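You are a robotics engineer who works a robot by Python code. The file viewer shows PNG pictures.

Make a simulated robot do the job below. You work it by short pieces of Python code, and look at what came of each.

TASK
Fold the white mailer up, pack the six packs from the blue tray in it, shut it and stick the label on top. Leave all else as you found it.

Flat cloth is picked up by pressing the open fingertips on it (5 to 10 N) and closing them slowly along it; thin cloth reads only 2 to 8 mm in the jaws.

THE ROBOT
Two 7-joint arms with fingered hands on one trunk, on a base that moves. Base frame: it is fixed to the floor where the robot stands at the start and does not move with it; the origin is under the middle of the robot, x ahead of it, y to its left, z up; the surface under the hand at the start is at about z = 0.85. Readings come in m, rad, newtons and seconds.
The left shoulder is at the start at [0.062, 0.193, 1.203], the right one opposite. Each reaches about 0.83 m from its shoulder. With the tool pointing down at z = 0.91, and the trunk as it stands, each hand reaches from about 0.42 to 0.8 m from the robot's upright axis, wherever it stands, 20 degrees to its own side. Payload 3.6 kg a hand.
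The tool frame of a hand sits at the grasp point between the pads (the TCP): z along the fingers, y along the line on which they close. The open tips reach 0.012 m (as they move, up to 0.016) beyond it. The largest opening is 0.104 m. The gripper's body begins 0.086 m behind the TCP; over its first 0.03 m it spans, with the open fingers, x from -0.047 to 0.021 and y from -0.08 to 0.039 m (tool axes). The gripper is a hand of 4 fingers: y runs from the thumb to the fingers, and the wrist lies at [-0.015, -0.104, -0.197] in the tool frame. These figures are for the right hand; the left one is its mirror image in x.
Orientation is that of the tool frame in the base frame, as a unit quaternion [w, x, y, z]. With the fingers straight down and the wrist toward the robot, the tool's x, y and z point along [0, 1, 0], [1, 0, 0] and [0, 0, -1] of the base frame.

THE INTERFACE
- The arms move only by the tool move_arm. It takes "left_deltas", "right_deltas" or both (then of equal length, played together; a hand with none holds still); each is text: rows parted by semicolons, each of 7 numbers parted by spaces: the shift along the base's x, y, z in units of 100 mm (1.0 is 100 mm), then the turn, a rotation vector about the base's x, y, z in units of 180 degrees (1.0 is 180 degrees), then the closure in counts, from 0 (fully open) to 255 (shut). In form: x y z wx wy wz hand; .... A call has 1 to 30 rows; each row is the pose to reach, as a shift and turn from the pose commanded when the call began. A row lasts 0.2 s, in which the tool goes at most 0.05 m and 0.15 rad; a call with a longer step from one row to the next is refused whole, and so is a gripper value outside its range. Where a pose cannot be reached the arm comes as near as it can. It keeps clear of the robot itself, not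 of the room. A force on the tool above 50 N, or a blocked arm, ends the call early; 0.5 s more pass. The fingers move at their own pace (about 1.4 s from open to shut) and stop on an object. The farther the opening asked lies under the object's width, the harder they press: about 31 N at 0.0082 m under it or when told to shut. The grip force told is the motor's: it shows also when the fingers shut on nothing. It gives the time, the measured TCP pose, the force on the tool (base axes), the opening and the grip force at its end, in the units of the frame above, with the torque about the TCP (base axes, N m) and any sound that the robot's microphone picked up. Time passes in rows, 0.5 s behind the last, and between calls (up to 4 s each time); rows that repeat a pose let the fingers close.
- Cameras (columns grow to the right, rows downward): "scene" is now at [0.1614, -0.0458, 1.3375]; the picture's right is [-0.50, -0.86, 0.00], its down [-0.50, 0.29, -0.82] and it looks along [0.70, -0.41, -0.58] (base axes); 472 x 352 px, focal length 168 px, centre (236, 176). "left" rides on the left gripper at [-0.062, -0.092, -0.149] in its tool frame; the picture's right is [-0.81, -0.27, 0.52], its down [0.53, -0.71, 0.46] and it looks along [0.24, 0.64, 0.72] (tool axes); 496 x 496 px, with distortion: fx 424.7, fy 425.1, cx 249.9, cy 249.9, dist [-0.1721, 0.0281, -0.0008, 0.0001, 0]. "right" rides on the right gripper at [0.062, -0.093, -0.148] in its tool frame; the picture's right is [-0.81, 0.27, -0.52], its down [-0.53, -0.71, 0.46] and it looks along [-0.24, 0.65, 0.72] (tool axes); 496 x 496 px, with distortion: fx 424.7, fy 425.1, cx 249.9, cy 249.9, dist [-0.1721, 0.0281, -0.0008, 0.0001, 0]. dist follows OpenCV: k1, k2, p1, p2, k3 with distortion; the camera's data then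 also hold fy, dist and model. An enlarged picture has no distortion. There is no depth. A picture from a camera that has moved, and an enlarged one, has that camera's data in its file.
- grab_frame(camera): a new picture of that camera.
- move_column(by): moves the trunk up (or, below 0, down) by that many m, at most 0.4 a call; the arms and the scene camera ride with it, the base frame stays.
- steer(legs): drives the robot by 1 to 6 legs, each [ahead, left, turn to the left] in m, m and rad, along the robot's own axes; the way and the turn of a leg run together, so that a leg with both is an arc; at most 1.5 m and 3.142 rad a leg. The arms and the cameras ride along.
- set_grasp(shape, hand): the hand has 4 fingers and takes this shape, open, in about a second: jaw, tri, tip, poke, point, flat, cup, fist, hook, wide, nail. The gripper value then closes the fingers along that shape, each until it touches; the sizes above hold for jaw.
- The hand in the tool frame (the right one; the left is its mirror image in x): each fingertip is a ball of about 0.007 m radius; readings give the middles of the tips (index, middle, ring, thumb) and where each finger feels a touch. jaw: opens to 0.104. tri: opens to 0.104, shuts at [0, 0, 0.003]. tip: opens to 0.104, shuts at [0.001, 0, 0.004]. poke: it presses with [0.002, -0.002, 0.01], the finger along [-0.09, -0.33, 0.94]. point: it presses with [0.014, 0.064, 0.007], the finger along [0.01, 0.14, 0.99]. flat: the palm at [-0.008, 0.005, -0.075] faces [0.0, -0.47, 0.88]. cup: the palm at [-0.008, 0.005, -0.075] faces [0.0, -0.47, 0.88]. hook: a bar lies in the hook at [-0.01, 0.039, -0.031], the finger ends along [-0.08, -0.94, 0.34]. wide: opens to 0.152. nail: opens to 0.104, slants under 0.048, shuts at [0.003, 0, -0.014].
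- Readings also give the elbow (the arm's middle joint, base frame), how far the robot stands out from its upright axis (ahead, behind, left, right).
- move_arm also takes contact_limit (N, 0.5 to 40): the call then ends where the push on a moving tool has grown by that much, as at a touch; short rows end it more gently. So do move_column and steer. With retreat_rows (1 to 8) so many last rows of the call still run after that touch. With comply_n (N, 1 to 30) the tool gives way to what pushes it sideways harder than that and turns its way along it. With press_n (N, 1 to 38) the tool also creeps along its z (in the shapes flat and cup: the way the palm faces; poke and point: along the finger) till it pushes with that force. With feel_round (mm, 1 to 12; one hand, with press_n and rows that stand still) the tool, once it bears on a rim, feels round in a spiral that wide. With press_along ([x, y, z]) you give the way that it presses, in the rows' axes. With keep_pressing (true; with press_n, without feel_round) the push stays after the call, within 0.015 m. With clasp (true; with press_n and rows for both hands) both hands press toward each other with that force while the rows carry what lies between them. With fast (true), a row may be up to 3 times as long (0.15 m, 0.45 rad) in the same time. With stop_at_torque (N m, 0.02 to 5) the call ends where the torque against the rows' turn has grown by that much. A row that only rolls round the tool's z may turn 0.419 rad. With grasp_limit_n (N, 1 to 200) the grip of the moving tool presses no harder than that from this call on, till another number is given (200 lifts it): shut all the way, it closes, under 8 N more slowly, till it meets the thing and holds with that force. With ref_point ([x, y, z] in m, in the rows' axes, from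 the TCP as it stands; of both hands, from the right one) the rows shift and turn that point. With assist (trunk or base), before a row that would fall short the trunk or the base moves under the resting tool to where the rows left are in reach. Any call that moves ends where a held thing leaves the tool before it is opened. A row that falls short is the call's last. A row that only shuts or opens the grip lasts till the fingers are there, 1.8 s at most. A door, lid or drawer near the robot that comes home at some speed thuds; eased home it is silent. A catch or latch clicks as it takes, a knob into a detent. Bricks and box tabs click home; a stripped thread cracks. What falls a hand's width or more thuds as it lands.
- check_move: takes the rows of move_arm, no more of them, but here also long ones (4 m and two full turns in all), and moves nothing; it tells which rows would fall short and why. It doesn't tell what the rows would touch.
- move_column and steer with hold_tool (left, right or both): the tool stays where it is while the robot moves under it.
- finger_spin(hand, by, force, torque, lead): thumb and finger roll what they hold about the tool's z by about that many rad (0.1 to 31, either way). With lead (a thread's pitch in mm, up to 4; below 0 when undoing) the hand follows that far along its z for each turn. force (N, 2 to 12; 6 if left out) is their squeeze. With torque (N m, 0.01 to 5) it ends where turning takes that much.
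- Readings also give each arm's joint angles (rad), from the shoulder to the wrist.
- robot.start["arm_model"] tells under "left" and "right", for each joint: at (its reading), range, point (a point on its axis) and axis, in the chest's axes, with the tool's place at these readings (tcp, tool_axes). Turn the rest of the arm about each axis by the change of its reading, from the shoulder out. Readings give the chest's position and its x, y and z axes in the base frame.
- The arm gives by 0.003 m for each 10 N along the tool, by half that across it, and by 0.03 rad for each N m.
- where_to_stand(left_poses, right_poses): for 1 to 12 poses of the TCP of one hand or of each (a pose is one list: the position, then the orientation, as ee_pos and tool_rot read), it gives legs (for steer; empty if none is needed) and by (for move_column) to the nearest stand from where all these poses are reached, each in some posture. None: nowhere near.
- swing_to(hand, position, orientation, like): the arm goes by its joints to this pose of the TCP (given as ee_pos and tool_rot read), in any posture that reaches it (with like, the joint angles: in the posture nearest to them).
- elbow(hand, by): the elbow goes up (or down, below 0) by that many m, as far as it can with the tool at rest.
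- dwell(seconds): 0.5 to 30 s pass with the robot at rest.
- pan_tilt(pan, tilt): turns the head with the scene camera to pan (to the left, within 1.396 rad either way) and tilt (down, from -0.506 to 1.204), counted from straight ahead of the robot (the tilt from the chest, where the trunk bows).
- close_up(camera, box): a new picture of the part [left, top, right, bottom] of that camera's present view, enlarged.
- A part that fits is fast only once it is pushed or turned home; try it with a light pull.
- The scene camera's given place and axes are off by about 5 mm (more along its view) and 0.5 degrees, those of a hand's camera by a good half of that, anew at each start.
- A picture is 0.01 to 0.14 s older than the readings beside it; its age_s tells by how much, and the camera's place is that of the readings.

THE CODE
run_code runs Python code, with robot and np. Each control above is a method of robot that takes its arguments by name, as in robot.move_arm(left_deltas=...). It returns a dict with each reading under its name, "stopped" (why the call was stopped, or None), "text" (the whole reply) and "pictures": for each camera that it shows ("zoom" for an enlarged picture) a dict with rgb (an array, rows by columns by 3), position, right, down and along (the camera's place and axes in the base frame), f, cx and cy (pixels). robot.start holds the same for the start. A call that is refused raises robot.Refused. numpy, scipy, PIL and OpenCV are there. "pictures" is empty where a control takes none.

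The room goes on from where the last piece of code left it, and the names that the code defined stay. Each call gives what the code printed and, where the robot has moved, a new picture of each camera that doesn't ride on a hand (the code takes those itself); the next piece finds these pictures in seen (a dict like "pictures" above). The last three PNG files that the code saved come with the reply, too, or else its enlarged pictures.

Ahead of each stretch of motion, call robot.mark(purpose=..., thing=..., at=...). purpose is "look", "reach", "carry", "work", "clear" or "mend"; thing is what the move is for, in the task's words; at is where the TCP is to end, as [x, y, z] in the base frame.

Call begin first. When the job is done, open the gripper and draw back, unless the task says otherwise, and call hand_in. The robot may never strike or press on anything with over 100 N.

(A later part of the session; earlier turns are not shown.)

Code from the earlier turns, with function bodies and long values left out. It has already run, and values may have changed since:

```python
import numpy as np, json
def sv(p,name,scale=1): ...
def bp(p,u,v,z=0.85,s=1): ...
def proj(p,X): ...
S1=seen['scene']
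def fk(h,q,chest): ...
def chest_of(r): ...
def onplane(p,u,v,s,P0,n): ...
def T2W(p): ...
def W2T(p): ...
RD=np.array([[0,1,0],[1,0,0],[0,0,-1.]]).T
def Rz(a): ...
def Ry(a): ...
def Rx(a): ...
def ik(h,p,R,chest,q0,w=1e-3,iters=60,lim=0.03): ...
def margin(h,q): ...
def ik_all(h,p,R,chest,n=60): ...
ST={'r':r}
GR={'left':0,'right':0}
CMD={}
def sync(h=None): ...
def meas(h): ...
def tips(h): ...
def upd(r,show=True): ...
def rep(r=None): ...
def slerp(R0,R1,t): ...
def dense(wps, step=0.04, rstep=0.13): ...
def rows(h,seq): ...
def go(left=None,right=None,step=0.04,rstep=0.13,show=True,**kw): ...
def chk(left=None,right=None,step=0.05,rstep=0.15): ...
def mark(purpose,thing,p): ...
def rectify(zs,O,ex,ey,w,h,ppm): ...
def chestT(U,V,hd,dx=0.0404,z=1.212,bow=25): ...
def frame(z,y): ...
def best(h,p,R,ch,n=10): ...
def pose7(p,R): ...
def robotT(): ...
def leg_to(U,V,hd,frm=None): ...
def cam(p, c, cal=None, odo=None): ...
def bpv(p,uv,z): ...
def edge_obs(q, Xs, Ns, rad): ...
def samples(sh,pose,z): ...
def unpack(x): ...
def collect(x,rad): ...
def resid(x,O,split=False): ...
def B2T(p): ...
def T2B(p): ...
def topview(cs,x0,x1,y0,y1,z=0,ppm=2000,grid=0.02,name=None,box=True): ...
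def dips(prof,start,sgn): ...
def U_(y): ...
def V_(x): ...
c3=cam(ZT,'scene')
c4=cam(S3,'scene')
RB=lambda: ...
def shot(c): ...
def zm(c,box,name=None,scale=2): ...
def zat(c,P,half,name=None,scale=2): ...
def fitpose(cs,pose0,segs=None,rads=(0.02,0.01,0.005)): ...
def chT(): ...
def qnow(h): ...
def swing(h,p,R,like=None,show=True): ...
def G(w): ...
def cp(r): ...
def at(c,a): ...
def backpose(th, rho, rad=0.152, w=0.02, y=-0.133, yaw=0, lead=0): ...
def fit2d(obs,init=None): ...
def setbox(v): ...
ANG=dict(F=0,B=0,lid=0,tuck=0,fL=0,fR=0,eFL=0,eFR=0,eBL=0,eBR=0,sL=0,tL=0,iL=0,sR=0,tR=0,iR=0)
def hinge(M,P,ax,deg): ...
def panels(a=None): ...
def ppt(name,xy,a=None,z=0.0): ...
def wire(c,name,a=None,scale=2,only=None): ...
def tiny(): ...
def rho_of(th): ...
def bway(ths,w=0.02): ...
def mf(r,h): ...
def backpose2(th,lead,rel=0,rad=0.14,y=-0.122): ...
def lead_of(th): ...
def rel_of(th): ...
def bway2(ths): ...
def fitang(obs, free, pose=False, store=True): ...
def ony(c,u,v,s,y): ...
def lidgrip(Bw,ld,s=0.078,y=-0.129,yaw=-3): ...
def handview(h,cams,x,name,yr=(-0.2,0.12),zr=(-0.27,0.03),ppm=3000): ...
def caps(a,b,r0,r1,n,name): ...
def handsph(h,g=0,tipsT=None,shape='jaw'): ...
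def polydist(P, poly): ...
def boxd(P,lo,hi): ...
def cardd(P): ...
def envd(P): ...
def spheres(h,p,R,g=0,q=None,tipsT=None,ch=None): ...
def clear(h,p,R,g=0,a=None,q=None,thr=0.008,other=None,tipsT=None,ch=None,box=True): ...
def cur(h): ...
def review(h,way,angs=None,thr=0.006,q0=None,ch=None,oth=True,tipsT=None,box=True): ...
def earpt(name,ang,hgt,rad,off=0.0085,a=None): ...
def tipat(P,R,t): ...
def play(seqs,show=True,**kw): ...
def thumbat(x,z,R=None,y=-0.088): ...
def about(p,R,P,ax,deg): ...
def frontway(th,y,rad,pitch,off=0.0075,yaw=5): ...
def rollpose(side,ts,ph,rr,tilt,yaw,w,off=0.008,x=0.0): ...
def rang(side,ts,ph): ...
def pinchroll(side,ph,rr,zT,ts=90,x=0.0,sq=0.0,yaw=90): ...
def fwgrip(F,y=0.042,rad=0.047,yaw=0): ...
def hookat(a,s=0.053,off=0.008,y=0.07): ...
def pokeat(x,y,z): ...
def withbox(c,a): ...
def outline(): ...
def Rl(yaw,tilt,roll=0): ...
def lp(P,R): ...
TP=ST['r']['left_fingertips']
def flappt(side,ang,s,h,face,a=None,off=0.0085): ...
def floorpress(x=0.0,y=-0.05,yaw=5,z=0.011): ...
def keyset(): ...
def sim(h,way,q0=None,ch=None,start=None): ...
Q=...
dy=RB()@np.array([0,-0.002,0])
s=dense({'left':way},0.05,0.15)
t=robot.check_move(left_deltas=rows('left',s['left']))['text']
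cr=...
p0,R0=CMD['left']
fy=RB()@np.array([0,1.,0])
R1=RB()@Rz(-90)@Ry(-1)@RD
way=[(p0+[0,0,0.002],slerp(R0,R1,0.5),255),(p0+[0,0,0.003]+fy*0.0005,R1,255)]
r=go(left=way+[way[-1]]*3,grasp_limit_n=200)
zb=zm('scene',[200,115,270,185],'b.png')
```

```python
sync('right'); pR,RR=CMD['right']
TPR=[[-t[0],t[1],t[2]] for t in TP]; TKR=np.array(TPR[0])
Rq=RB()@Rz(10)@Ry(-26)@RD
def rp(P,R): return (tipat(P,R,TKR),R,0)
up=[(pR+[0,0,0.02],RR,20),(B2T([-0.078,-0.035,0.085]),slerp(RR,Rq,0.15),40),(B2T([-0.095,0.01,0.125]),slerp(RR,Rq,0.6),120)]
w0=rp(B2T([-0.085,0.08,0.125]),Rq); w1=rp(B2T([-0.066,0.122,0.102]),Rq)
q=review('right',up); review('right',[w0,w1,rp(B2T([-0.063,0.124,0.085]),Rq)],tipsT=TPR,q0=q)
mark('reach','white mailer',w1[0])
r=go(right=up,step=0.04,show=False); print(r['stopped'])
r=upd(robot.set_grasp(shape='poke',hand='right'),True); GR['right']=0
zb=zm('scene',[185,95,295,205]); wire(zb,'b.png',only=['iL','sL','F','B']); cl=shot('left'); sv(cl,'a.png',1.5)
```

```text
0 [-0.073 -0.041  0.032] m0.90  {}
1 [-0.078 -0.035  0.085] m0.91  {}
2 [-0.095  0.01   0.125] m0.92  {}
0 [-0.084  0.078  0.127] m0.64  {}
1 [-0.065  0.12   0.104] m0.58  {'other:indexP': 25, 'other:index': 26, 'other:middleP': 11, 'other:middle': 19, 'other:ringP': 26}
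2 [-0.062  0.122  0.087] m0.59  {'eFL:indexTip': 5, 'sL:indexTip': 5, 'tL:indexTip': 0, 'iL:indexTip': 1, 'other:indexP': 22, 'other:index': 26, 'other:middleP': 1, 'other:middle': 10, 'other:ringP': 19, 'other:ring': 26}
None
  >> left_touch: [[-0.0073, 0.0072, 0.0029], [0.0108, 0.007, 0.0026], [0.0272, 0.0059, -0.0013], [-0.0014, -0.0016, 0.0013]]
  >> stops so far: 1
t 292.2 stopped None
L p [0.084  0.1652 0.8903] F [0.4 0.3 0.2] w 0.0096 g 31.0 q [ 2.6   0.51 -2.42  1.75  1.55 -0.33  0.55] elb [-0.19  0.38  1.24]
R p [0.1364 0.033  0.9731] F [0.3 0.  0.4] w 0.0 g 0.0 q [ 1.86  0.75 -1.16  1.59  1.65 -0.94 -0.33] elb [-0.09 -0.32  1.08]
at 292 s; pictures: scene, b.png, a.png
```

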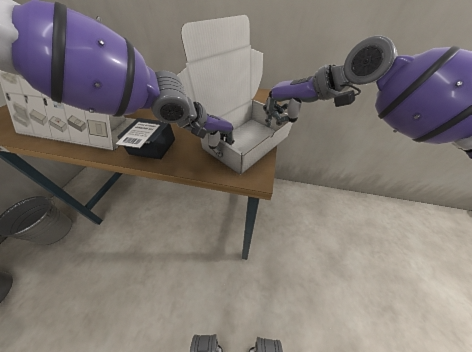

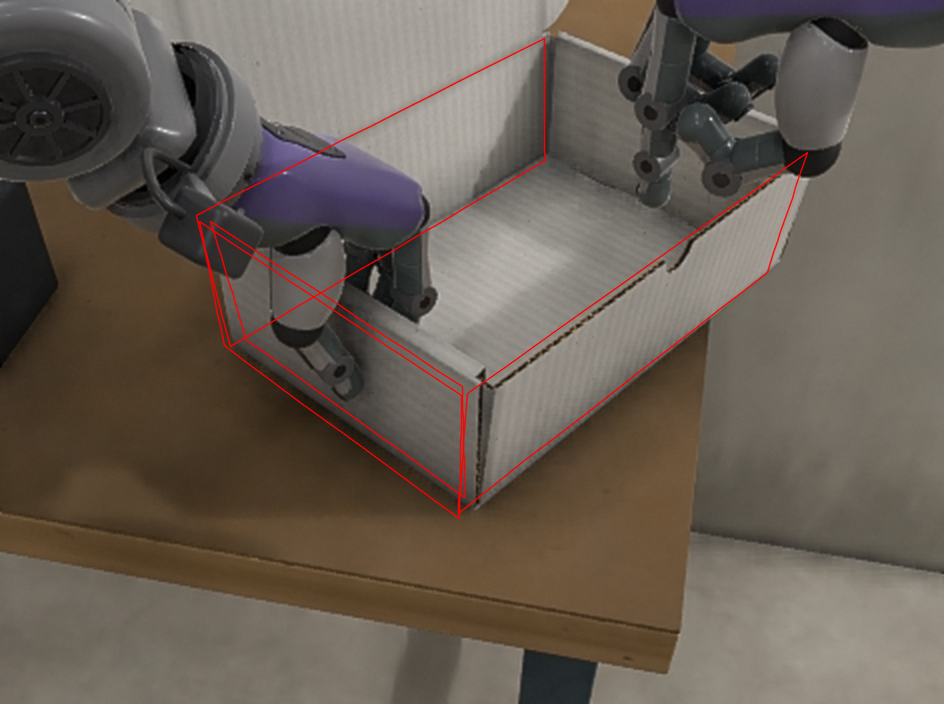

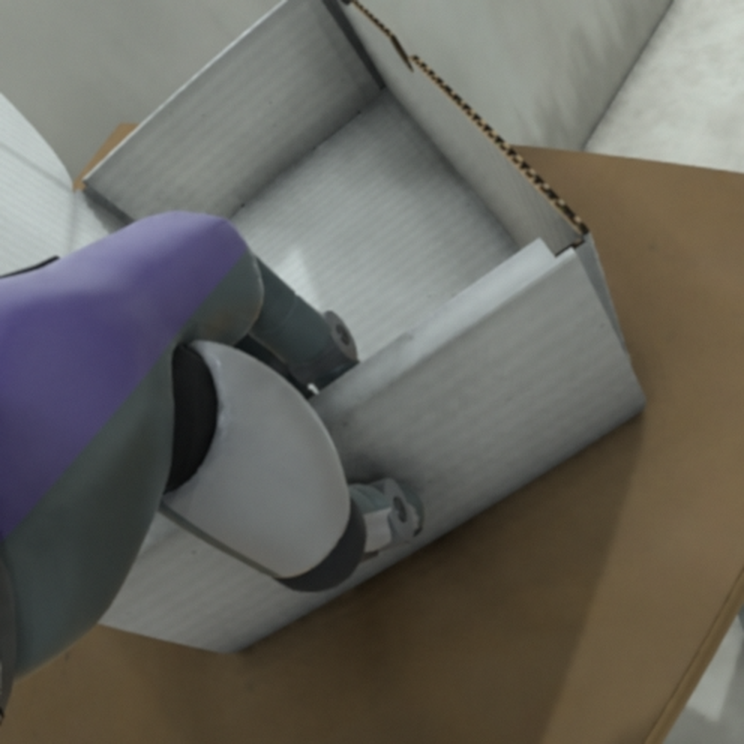

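```python
obs=[(zb,476,510,2,'sL',(-.088,.1336),-0.003),(zb,496,388,2,'F',(-.1652,.13),-0.003),(zb,549,35,2,'B',(.1652,-.13),0),(zb,665,261,2,'F',(-.1652,.011),-0.0015),(zb,690,240,2,'F',(-.1652,-.011),-0.0015),(zb,780,262,2,'F',(-.0867,-.13),-0.003),
(cl,645,408,1.5,'sL',(-.088,.1336),-0.003),(cl,237,653,1.5,'sL',(.088,.1336),-0.003),(cl,588,232,1.5,'F',(-.1652,.13),-0.003),(cl,84,182,1.5,'sR',(.088,-.2115),-0.003)]
ANG.update(rang('L',90,180))
fitang(obs,['F'],pose=True)
print(T2B(tips('left')).round(4)); print('inner edge',T2B(bp(cl,543,238,0.853+0.083,1.5)).round(4),'outer',T2B(bp(cl,574,248,0.853+0.079,1.5)).round(4))
TPR=ST['r']['right_fingertips']; TKR=np.array(TPR[0]); print(TKR)
for yw,tl,x in ((10,-26,-0.068),(20,-28,-0.068),(30,-28,-0.068),(0,-32,-0.068)):
    Rq=RB()@Rz(yw)@Ry(tl)@RD; print(yw,tl,x); review('right',[rp(B2T([x,0.129,0.083]),Rq)],tipsT=TPR)
tiny()
```

```text
{'F': 85.3} [205.1 105.4  59.3] res px [ 6.   1.8  2.8  4.2  2.   5.1  6.3  7.7 13.2  6.7]
[[-0.0177  0.1237  0.0347]
 [ 0.0003  0.1238  0.0352]
 [ 0.0165  0.123   0.0381]
 [-0.0112  0.1417  0.0365]]
inner edge [-0.0832  0.1332  0.083 ] outer [-0.0875  0.1371  0.079 ]
[0.0017 0.0072 0.0048]
10 -26 -0.068
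0 [-0.076  0.126  0.084] m0.57  {'eFL:indexTip': 1, 'sL:indexTip': 0, 'tL:index': 5, 'tL:indexTip': -2, 'iL:indexTip': 0, 'other:indexP': 29, 'other:middleP': 12, 'other:middle': 21, 'other:ringP': 30}
20 -28 -0.068
0 [-0.076  0.124  0.084] m0.70  {'eFL:indexTip': 1, 'sL:indexTip': 0, 'tL:index': 5, 'tL:indexTip': -2, 'iL:indexTip': 0, 'other:middleP': 12, 'other:middle': 20, 'other:ringP': 26}
30 -28 -0.068
0 [-0.075  0.123  0.084] m0.86  {'eFL:indexTip': 1, 'sL:indexTip': 0, 'tL:index': 5, 'tL:indexTip': -2, 'iL:indexTip': 0, 'other:middleP': 11, 'other:middle': 19, 'other:ringP': 21, 'other:ring': 27}
0 -32 -0.068
0 [-0.077  0.127  0.083] m0.44  {'eFL:indexTip': 1, 'sL:indexTip': 0, 'tL:index': 5, 'tL:indexTip': -2, 'iL:indexTip': 0, 'other:middleP': 19, 'other:middle': 28}
at 292 s; pictures: none.png
```

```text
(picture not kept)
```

```python
Rq=RB()@Rz(12)@Ry(-29)@RD
w0=rp(B2T([-0.082,0.085,0.12]),Rq); w1=rp(B2T([-0.067,0.131,0.096]),Rq)
mark('reach','white mailer',w1[0])
r=go(right=[w0,w1],step=0.04); print(r['right_fingertips'][0],T2B(tips('right')[0]).round(4))
zr=zat('right',ppt('tL',(-.067,.215)),90,'a.png',1.6); zl=zat('left',ppt('tL',(-.067,.215)),90,'b.png',1.6)
print(proj(zr,tips('right')[0])*1.6,proj(zl,tips('right')[0])*1.6)
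```

```text
>> left_touch: [[-0.0072, 0.0069, 0.0029], [0.0111, 0.007, 0.0017], [0.0267, 0.0063, -0.0007], [-0.0011, -0.0016, 0.0011]]
  >> right joints allow a turn about the tool's z of: [2.793, -2.967]
  >> stops so far: 1
t 293.5 stopped None
L p [0.084  0.1652 0.8901] F [-0.3 -0.3 -0.3] w 0.0096 g 31.1 q [ 2.6   0.51 -2.42  1.75  1.55 -0.33  0.56] elb [-0.19  0.38  1.24]
R p [0.0558 0.1057 0.9434] F [ 0.3  0.1 -0.2] w 0.0 g 0.0 q [ 1.66  0.78 -1.19  1.93  1.31 -0.59 -0.01] elb [-0.11 -0.33  1.04]
[0.0018, -0.0002, 0.0033] [-0.075   0.1306  0.0874]
[[451.2879 338.8608]] [[412.5882 262.4582]]
at 293 s; pictures: scene, a.png, b.png
```

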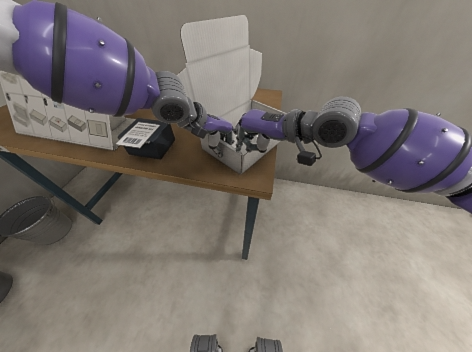

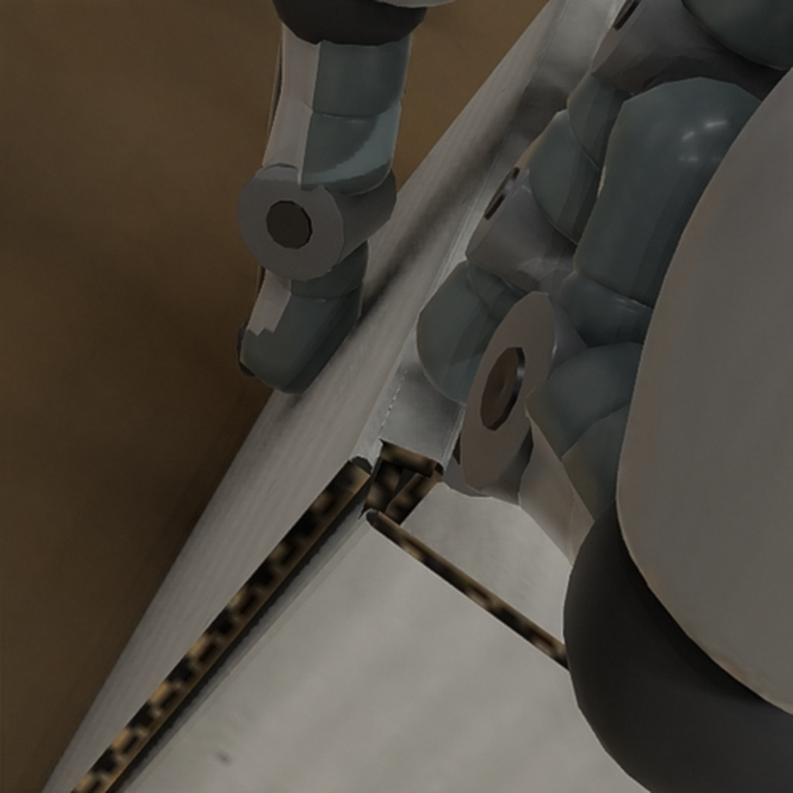

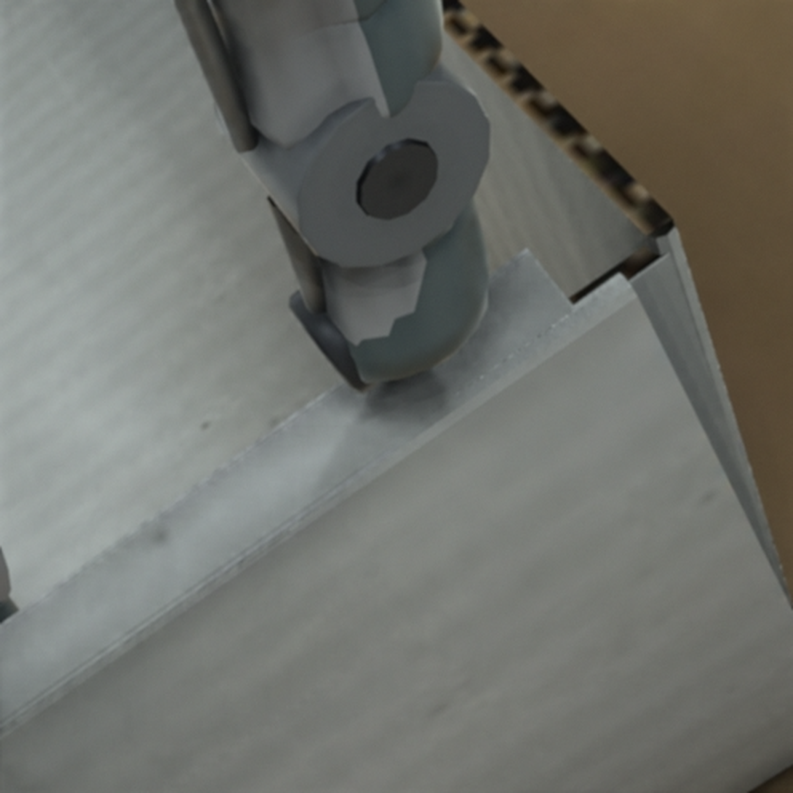

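```python
p0,R0=CMD['right']; p1=p0+RB()@[0.005,0.0005,0]
mark('work','white mailer',p1-[0,0,0.008])
r=go(right=[(p1-[0,0,0.001],R0,0)]*10,press_n=18,press_along=[0,0,-1]); print(mf(r,'left'),mf(r,'right')); print(T2B(tips('right')[0]).round(4))
zr=zat('right',ppt('tL',(-.067,.215)),90,'a.png',1.6); zl=zat('left',ppt('tL',(-.067,.215)),90,'b.png',1.6)
```

```text
>> left_mean force: [1.4, -1.14, -0.06]
  >> left_touch: [[-0.0014, 0.0077, 0.003], [0.0098, 0.0064, 0.0028], [0.0273, 0.0045, -0.0016], [0.001, -0.0018, 0.0012]]
  >> right_mean force: [-4.05, -2.43, 16.21]
  >> right_touch: [[-0.0026, 0.0026, 0.0099], -, -, -]
  >> right joints allow a turn about the tool's z of: [2.793, -2.967]
  >> stops so far: 1
t 295.8 stopped None
L p [0.0842 0.1655 0.8901] F [ 2.7 -1.6 -0.6] w 0.0092 g 31.0 q [ 2.6   0.51 -2.42  1.75  1.55 -0.33  0.55] elb [-0.19  0.38  1.24]
R p [0.0576 0.1107 0.9379] F [-2.9 -4.2 17.3] w 0.0 g 0.0 q [ 1.64  0.77 -1.19  1.92  1.29 -0.57 -0.02] elb [-0.11 -0.33  1.03]
[ 0.321  -1.7767 -0.06  ] [-4.6564  0.791  16.21  ]
[-0.069   0.1318  0.0835]
at 296 s; pictures: scene, a.png, b.png
```

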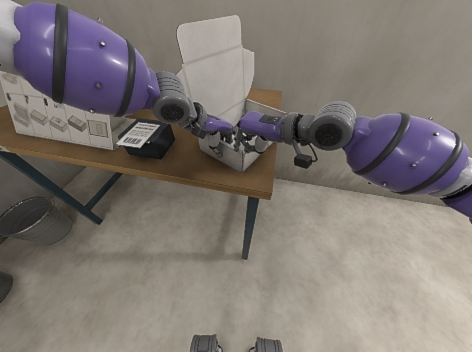

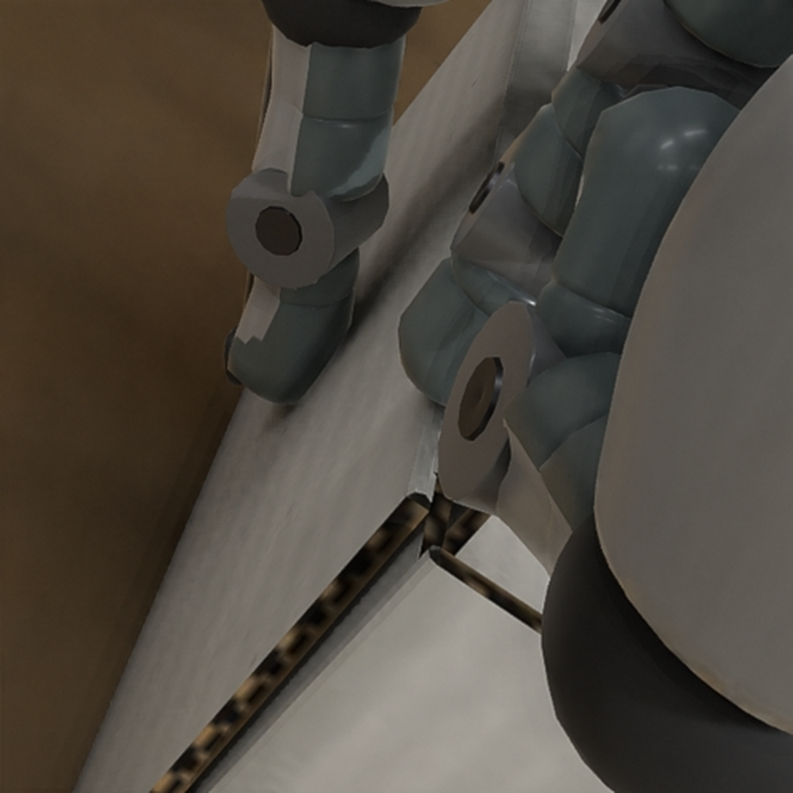

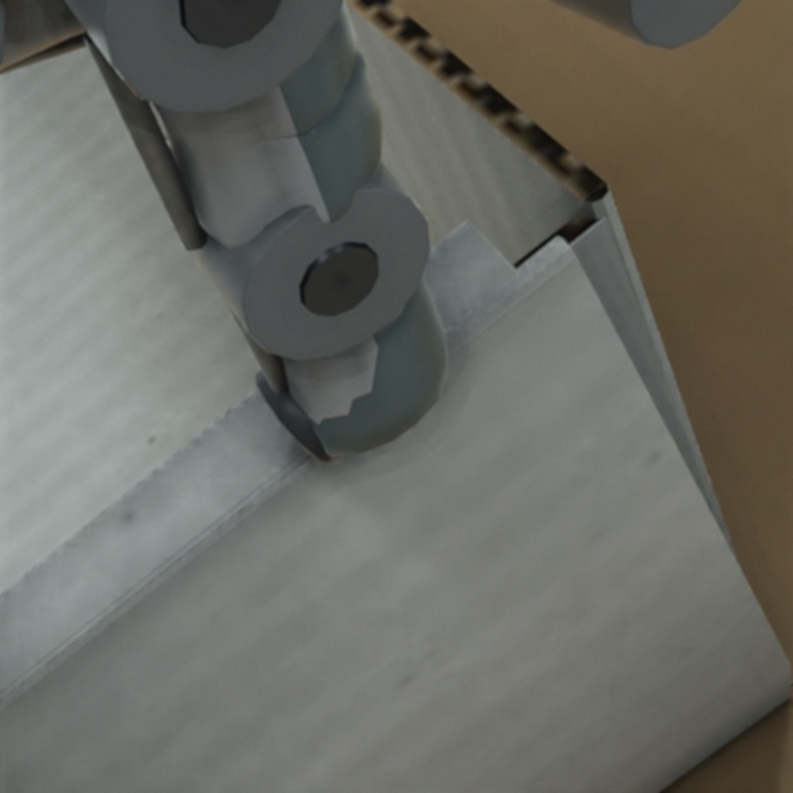

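```python
for z in (0.080,0.082,0.084):
    print(z,'left cam inner',T2B(bp(zl,466,221,0.853+z,1.6)).round(4),T2B(bp(zl,260,394,0.853+z,1.6)).round(4),T2B(bp(zl,0,596,0.853+z,1.6)).round(4),'outer',T2B(bp(zl,515,267,0.853+z-0.003,1.6)).round(4),T2B(bp(zl,0,690,0.853+z-0.003,1.6)).round(4))
    print('   right cam inner',T2B(bp(zr,566,50,0.853+z,1.6)).round(4),'outer',T2B(bp(zr,515,50,0.853+z-0.003,1.6)).round(4),T2B(bp(zr,437,476,0.853+z-0.003,1.6)).round(4))
print(proj(zl,tips('right')[0])*1.6, proj(zr,tips('right')[0])*1.6)
sv(shot('left'),'a.png',1.5); zb=zm('scene',[185,95,295,205],'b.png')
```

```text
0.08 left cam inner [-0.0806  0.1227  0.08  ] [-0.0593  0.1254  0.08  ] [-0.0316  0.1274  0.08  ] outer [-0.0817  0.1272  0.077 ] [-0.0275  0.1337  0.077 ]
   right cam inner [0.0382 0.1298 0.08  ] outer [0.032  0.1366 0.077 ] [-0.0804  0.1237  0.077 ]
0.082 left cam inner [-0.0804  0.1248  0.082 ] [-0.0595  0.1275  0.082 ] [-0.0323  0.1294  0.082 ] outer [-0.0814  0.1292  0.079 ] [-0.0283  0.1355  0.079 ]
   right cam inner [0.0323 0.1304 0.082 ] outer [0.0263 0.1369 0.079 ] [-0.0836  0.1244  0.079 ]
0.084 left cam inner [-0.0802  0.1269  0.084 ] [-0.0597  0.1295  0.084 ] [-0.0331  0.1314  0.084 ] outer [-0.0812  0.1311  0.081 ] [-0.0291  0.1373  0.081 ]
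   right cam inner [0.0263 0.1309 0.084 ] outer [0.0206 0.1373 0.081 ] [-0.0869  0.125   0.081 ]
[[372.8637 346.5543]] [[432.3734 328.2408]]
at 296 s; pictures: a.png, b.png
```

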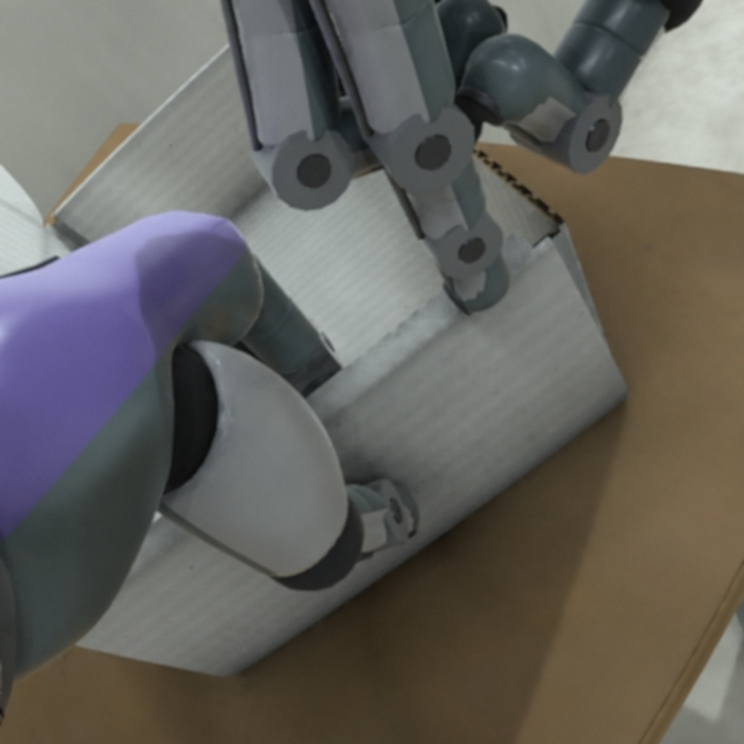

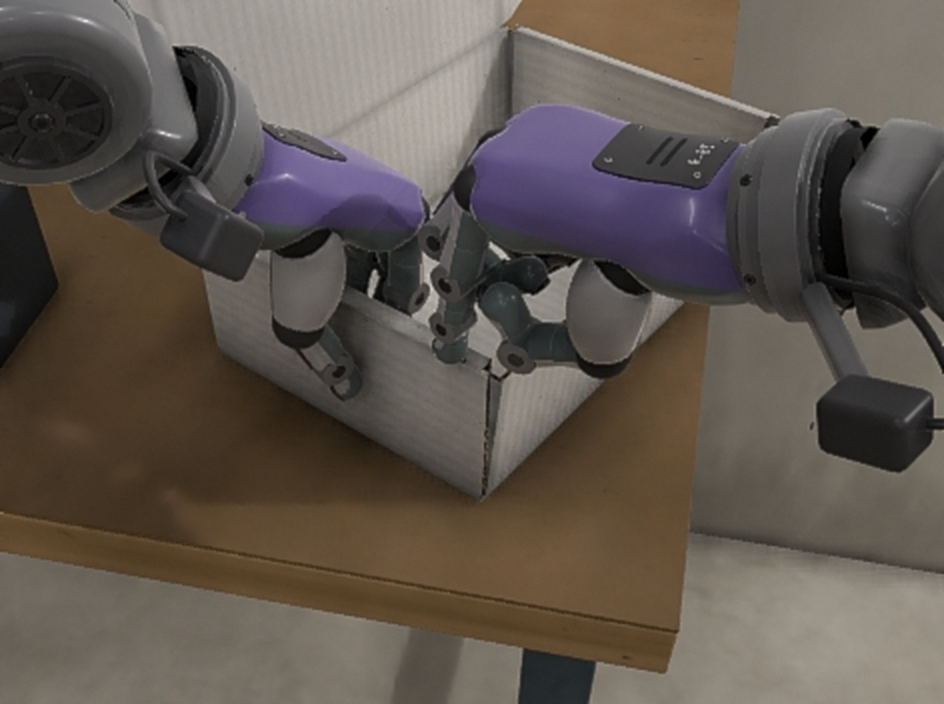

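```python
p0,R0=meas('right'); sync('right')
p1=p0+RB()@[0.002,-0.011,0.008]
mark('mend','white mailer',p1)
r=go(right=[(p0+[0,0,0.007],R0,0),(p1,R0,0)]); print(r['right_fingertips'][0],T2B(tips('right')[0]).round(4))
zr=zat('right',ppt('tL',(-.067,.215)),90,'a.png',1.6); zl=zat('left',ppt('tL',(-.067,.215)),90,'b.png',1.6)
print(proj(zr,tips('right')[0])*1.6,proj(zl,tips('right')[0])*1.6)
```

```text
>> left_touch: [[-0.0056, 0.0086, 0.0023], [0.0101, 0.0065, 0.0019], [0.0265, 0.0046, -0.0022], [0.0001, -0.0021, 0.0016]]
  >> right_touch: [[0.0039, 0.006, 0.0114], -, -, -]
  >> right joints allow a turn about the tool's z of: [2.793, -2.967]
  >> stops so far: 1
t 296.7 stopped None
L p [0.0855 0.1651 0.8895] F [1.8 0.2 0. ] w 0.0089 g 30.8 q [ 2.6   0.51 -2.42  1.75  1.55 -0.33  0.56] elb [-0.19  0.38  1.24]
R p [0.0668 0.1073 0.9398] F [-1.7 -0.5  5.4] w 0.0 g 0.1 q [ 1.65  0.76 -1.19  1.87  1.37 -0.57 -0.1 ] elb [-0.11 -0.33  1.03]
[0.001, 0.0044, 0.004] [-0.0634  0.1221  0.0854]
[[532.3212 346.85  ]] [[258.0887 306.0556]]
at 297 s; pictures: scene, a.png, b.png
```

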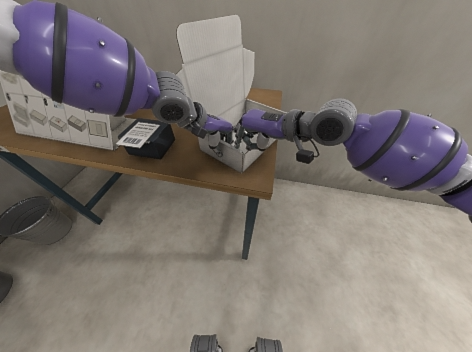

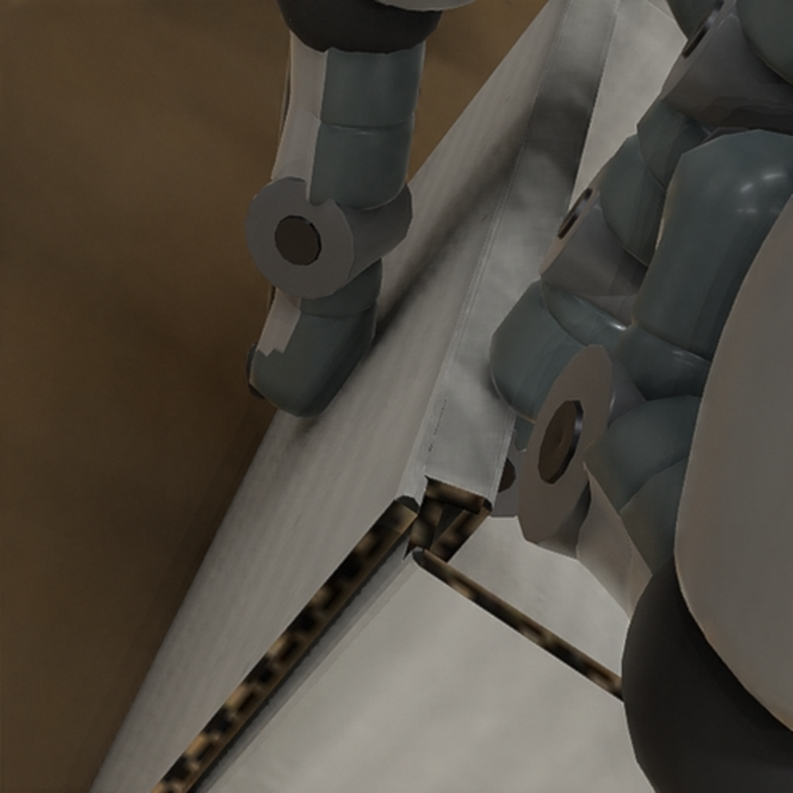

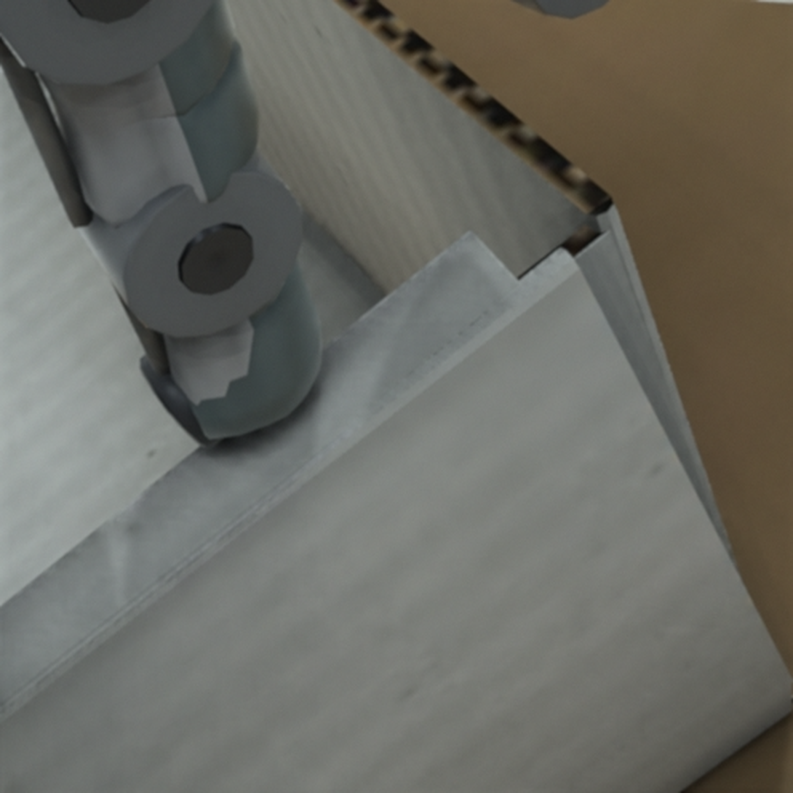

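```python
p0,R0=CMD['right']
mark('work','white mailer',p0-[0,0,0.008])
r=go(right=[(p0,R0,0)]*10,press_n=18,press_along=[0,0,-1]); print(mf(r,'left'),mf(r,'right')); print(T2B(tips('right')[0]).round(4))
zr=zat('right',ppt('tL',(-.067,.215)),90,'a.png',1.6); zl=zat('left',ppt('tL',(-.067,.215)),90,'b.png',1.6)
```

```text
>> left_mean force: [-0.03, -1.47, 0.14]
  >> left_touch: [[-0.0032, 0.0082, 0.0026], [0.0107, 0.0059, 0.0025], [0.027, 0.0033, -0.0019], [0.0009, -0.0012, 0.001]]
  >> right_mean force: [0.03, 3.1, 16.62]
  >> right_touch: [[0.0018, -0.0002, 0.009], -, -, -]
  >> right joints allow a turn about the tool's z of: [0.0, -2.967]
  >> heard: click, click
  >> stops so far: 1
t 299.2 stopped None
L p [0.0829 0.1652 0.8902] F [ 1.4 -2.8 -0.6] w 0.0093 g 30.9 q [ 2.6   0.5  -2.42  1.75  1.55 -0.33  0.56] elb [-0.19  0.38  1.24]
R p [0.0671 0.1116 0.9388] F [-4.4  5.5 18.7] w 0.0 g 0.0 q [ 1.65  0.76 -1.19  1.87  1.38 -0.56 -0.11] elb [-0.11 -0.33  1.03]
[-0.9795 -1.0965  0.14  ] [ 2.0404  2.3341 16.62  ]
[-0.0665  0.1248  0.0831]
at 299 s; pictures: scene, a.png, b.png
```

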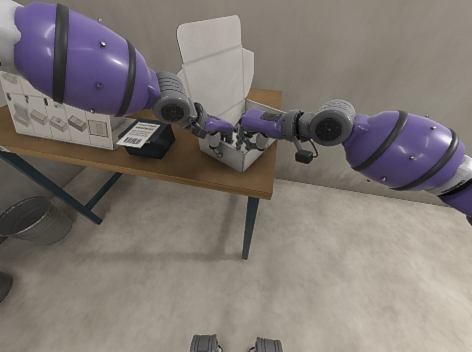

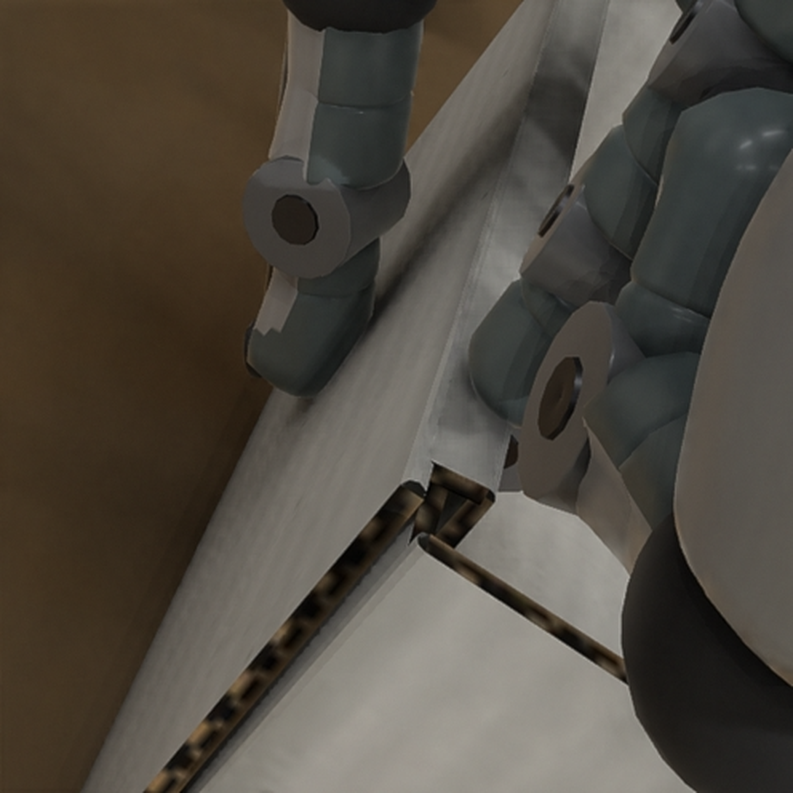

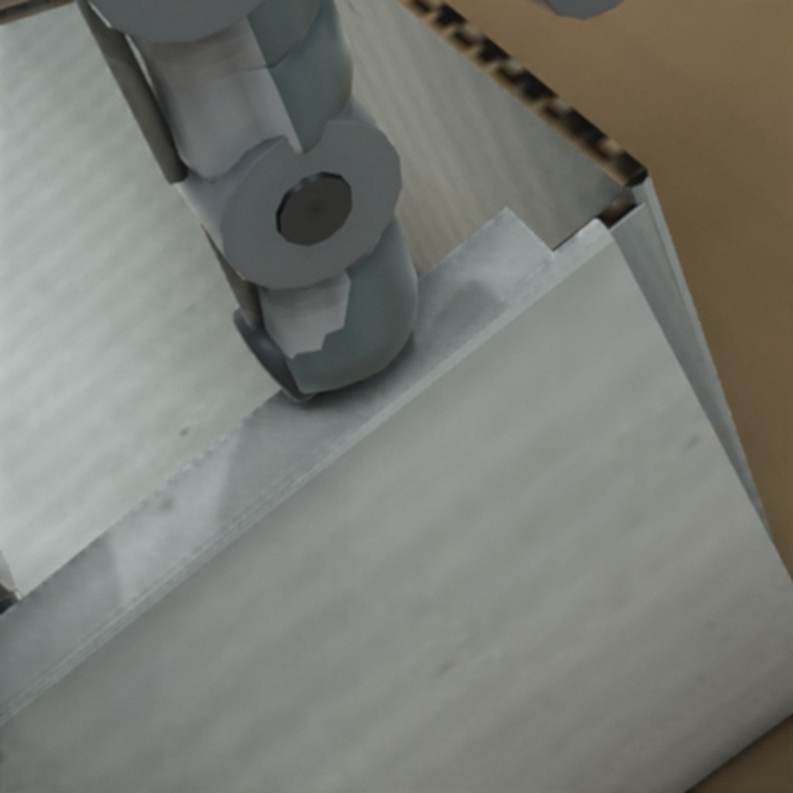

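```python
for k,v in list(globals().items()):
    if isinstance(v,dict) and 'rgb' in v and 'position' in v:
        try:
            uv=proj(v,np.array([0.43,0.92,0.87]))[0]; H,W=v['rgb'].shape[:2]
            if 0<uv[0]<W and 0<uv[1]<H and (np.array([0.43,0.92,0.87])-v['position'])@v['along']>0: print(k,np.round(v['position'],2),uv.round(0),round(v['f']))
        except Exception as e: print(k,'err',e)
s0=cam(robot.start['pictures']['scene'],'scene'); print(s0['position'])
sv(s0,'a.png',2); zm('scene',[70,60,140,120],'b.png',1.6);
```

```text
S1 [0.17 0.04 1.35] [ 87. 213.] 168
SL [0.17 0.04 1.35] [ 88. 213.] 168
c3 [-0.07  0.04  1.31] [151. 164.] 1005
c4 [-0.07  0.04  1.31] [140. 106.] 168
cl0 [-0.03  0.49  1.18] [120. 173.] 425
Ln [0.05 0.23 1.1 ] [  1. 297.] 425
[-0.2886  0.4386  1.3315]
at 299 s; pictures: a.png, b.png
```

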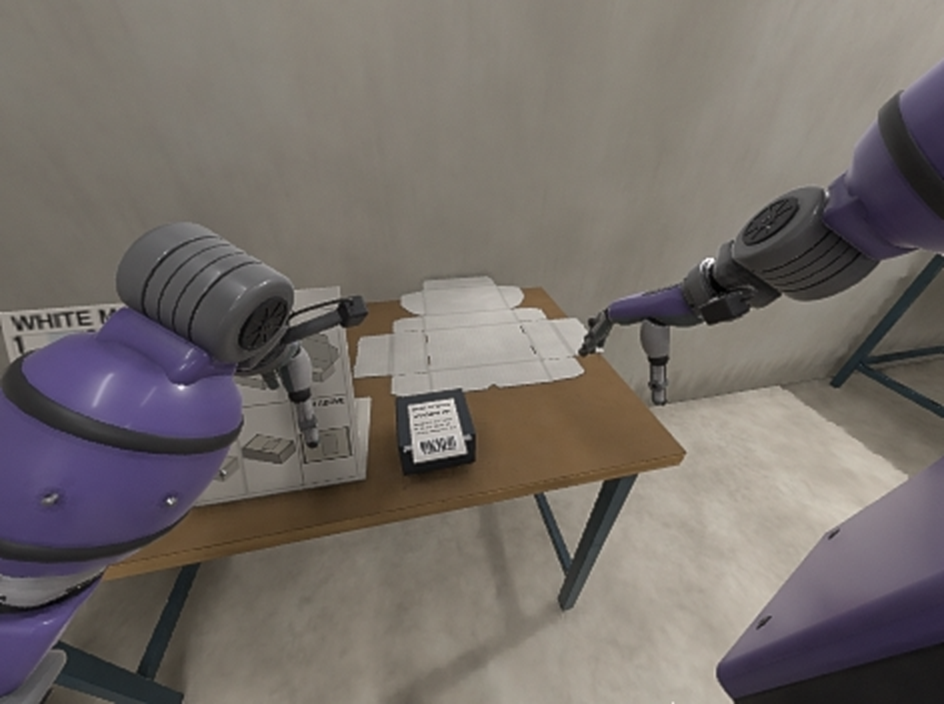

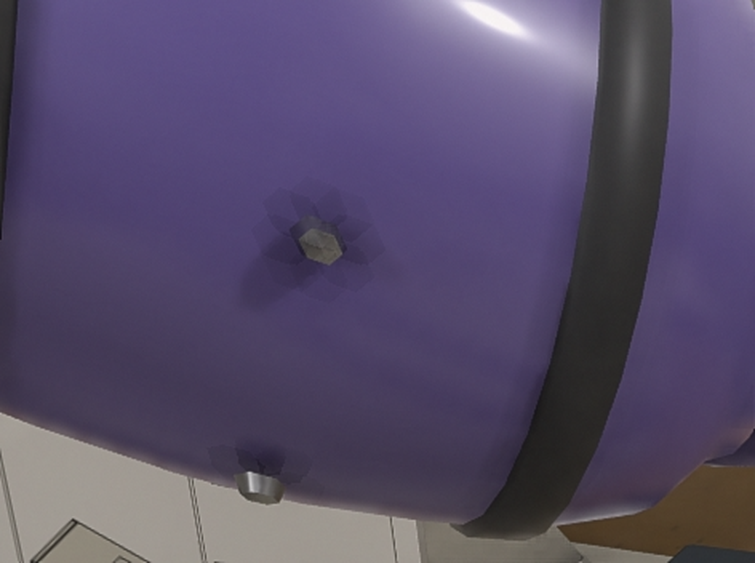

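```python
sv(c3,'a.png',2)
topview([c4,c3],0.2,0.68,0.55,1.25,z=0.878,ppm=1400,grid=0.05,name='b.png',box=False)
topview([S1],0.2,0.68,0.55,1.25,z=0.878,ppm=1400,grid=0.05,name='c.png',box=False);
```

```text
at 299 s; pictures: a.png, b.png, c.png
```

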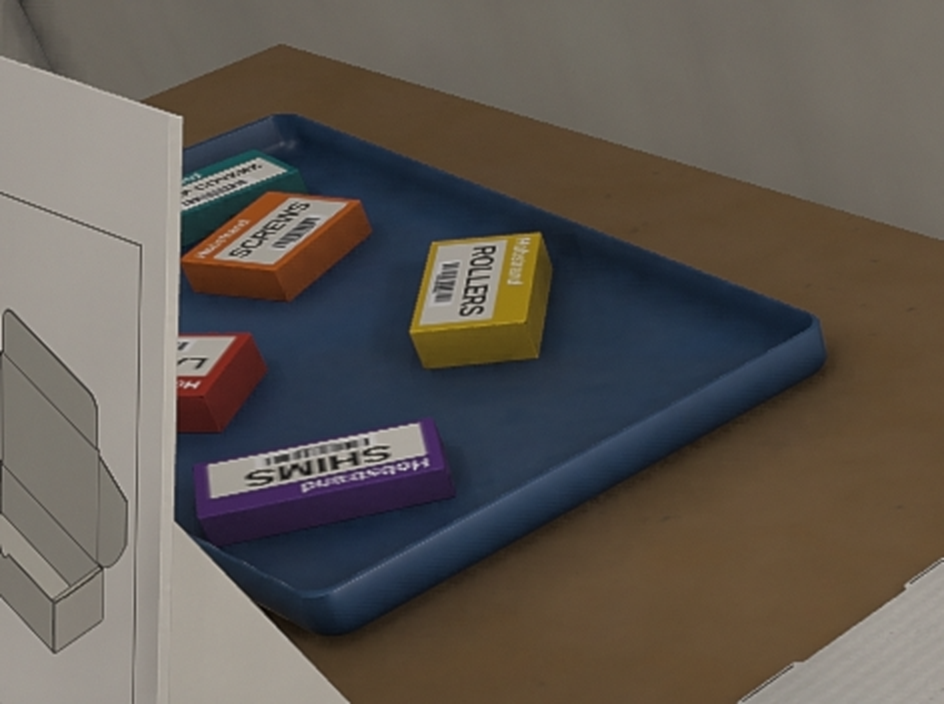

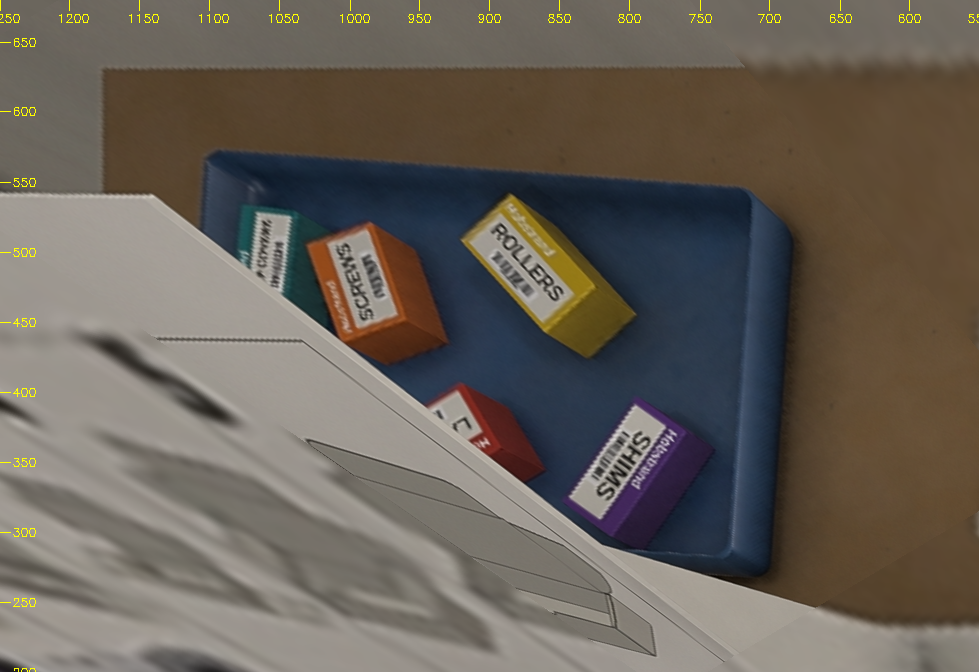

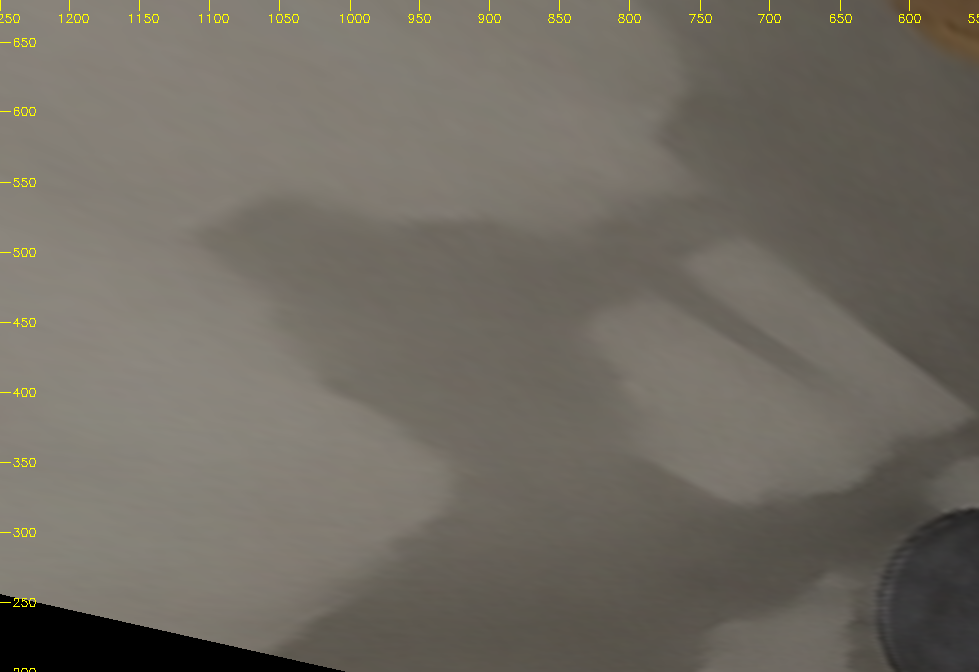

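```python
sync('right'); p0,R0=CMD['right']; c=robotT()
def R2T(p,c=None):
    c=robotT() if c is None else c
    return np.array([c[0],c[1],0])+Rz(c[2])@np.array(p,float)
Rpk=Rz(c[2]+15)@Ry(-25)@RD; ppk=R2T([0.40,-0.39,0.98])
rw=[(p0+[0,0,0.02],R0,0),(p0+[-0.01,-0.04,0.05],slerp(R0,Rpk,0.1),0),((p0+ppk)/2+[0,0,0.045],slerp(R0,Rpk,0.55),0),(ppk,Rpk,0)]
Q=sim('right',rw); print(Q[:,7].min().round(2),Q[:,8].max().round(4),Q[-1].round(2))
withbox((0.217,0.11),65); review('right',rw,tipsT=TPR)
if Q[:,8].max()<1e-3 and Q[:,7].min()>0.15:
    mark('clear','white mailer',ppk)
    r=go(right=rw,step=0.045,rstep=0.14,show=False); print(r['stopped'])
    mark('carry','white mailer',meas('left')[0])
    r=upd(robot.move_column(by=0.17,hold_tool='left'),True); sync()
    print([l for l in r['text'].split('\n') if l.startswith(('chest','trunk','stands'))]); print(chT()[0],robotT())
    for h in('left','right'): print(fk(h,qnow(h),chT())[2][[1,3,5]].round(3))
```

```text
0.14 0.0001 [ 1.69  2.11 -1.38  2.28  1.91 -0.23 -0.32  0.23  0.  ]
0 [-0.062  0.137  0.106] m0.63  {'other:indexP': 20, 'other:index': 18, 'other:indexTip': 22, 'other:middleP': 15, 'other:middle': 21, 'other:ringP': 25}
1 [-0.102  0.129  0.136] m0.49  {}
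2 [-0.27   0.08   0.151] m0.16  {}
3 [-0.478  0.024  0.127] m0.23  {}
at 299 s; pictures: none, as the robot has not moved
```

```python
Rpk=Rz(c[2]+15)@Ry(-20)@RD; ppk=R2T([0.47,-0.38,0.98])
rw=[(p0+[0,0,0.02],R0,0),(p0+[0.005,-0.04,0.05],slerp(R0,Rpk,0.1),0),((p0+ppk)/2+[0.02,0,0.04],slerp(R0,Rpk,0.5),0),(ppk,Rpk,0)]
Q=sim('right',rw); print(Q[:,7].min().round(2),Q[:,8].max().round(4),Q[-1].round(2))
review('right',rw,tipsT=TPR)
if Q[:,8].max()<1e-3 and Q[:,7].min()>0.15:
    mark('clear','white mailer',ppk)
    r=go(right=rw,step=0.045,rstep=0.14,show=False); print(r['stopped'])
    mark('carry','white mailer',meas('left')[0])
    r=upd(robot.move_column(by=0.17,hold_tool='left'),True); sync()
    print([l for l in r['text'].split('\n') if l.startswith(('chest','trunk','stands'))]); print(chT()[0],robotT())
    for h in('left','right'): print(fk(h,qnow(h),chT())[2][[1,3,5]].round(3))
```

```text
0.35 0.0 [ 1.58  1.83 -1.14  2.12  1.53 -0.44  0.13  0.39  0.  ]
0 [-0.062  0.137  0.106] m0.63  {'other:indexP': 20, 'other:index': 18, 'other:indexTip': 22, 'other:middleP': 15, 'other:middle': 21, 'other:ringP': 25}
1 [-0.096  0.115  0.136] m0.55  {}
2 [-0.237  0.036  0.146] m0.40  {}
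3 [-0.43  -0.028  0.127] m0.39  {}
None
  >> left_touch: [[-0.0081, 0.0055, 0.0031], [0.0101, 0.0057, 0.0022], [0.0281, 0.0072, -0.0016], [0.0001, -0.0031, 0.0022]]
  >> stops so far: 1
t 306.2 stopped None
L p [0.0833 0.1655 0.8876] F [ 0.5 -0.5  3.7] w 0.0093 g 31.3 q [ 1.58  0.35 -2.2   1.08  1.87 -0.26 -0.08] elb [-0.21  0.32  1.25]
R p [ 0.0622 -0.2958  1.1384] F [-0.6  0.5 -0.5] w 0.0 g 0.1 q [ 0.97  1.57 -0.88  1.89  1.46 -0.55  0.11] elb [-0.35 -0.49  1.31]
['trunk travel left (down, up): [-0.532, 0.004]', 'stands out: [0.634, 0.26, 0.356, 0.564]', 'chest position: [-0.1581, -0.4021, 1.3125]', 'chest axes: [[0.9782, -0.152, -0.1417], [0.1536, 0.9881, 0.0], [0.14, -0.0218, 0.9899]]']
[-0.4818 -0.0006  1.3125] [-0.4682  0.0013  9.991 ]
[[-0.495  0.193  1.31 ]
 [-0.218  0.327  1.254]
 [-0.001  0.234  1.086]]
[[-0.429 -0.187  1.31 ]
 [-0.346 -0.489  1.307]
 [-0.079 -0.379  1.292]]
at 306 s; pictures: scene
```

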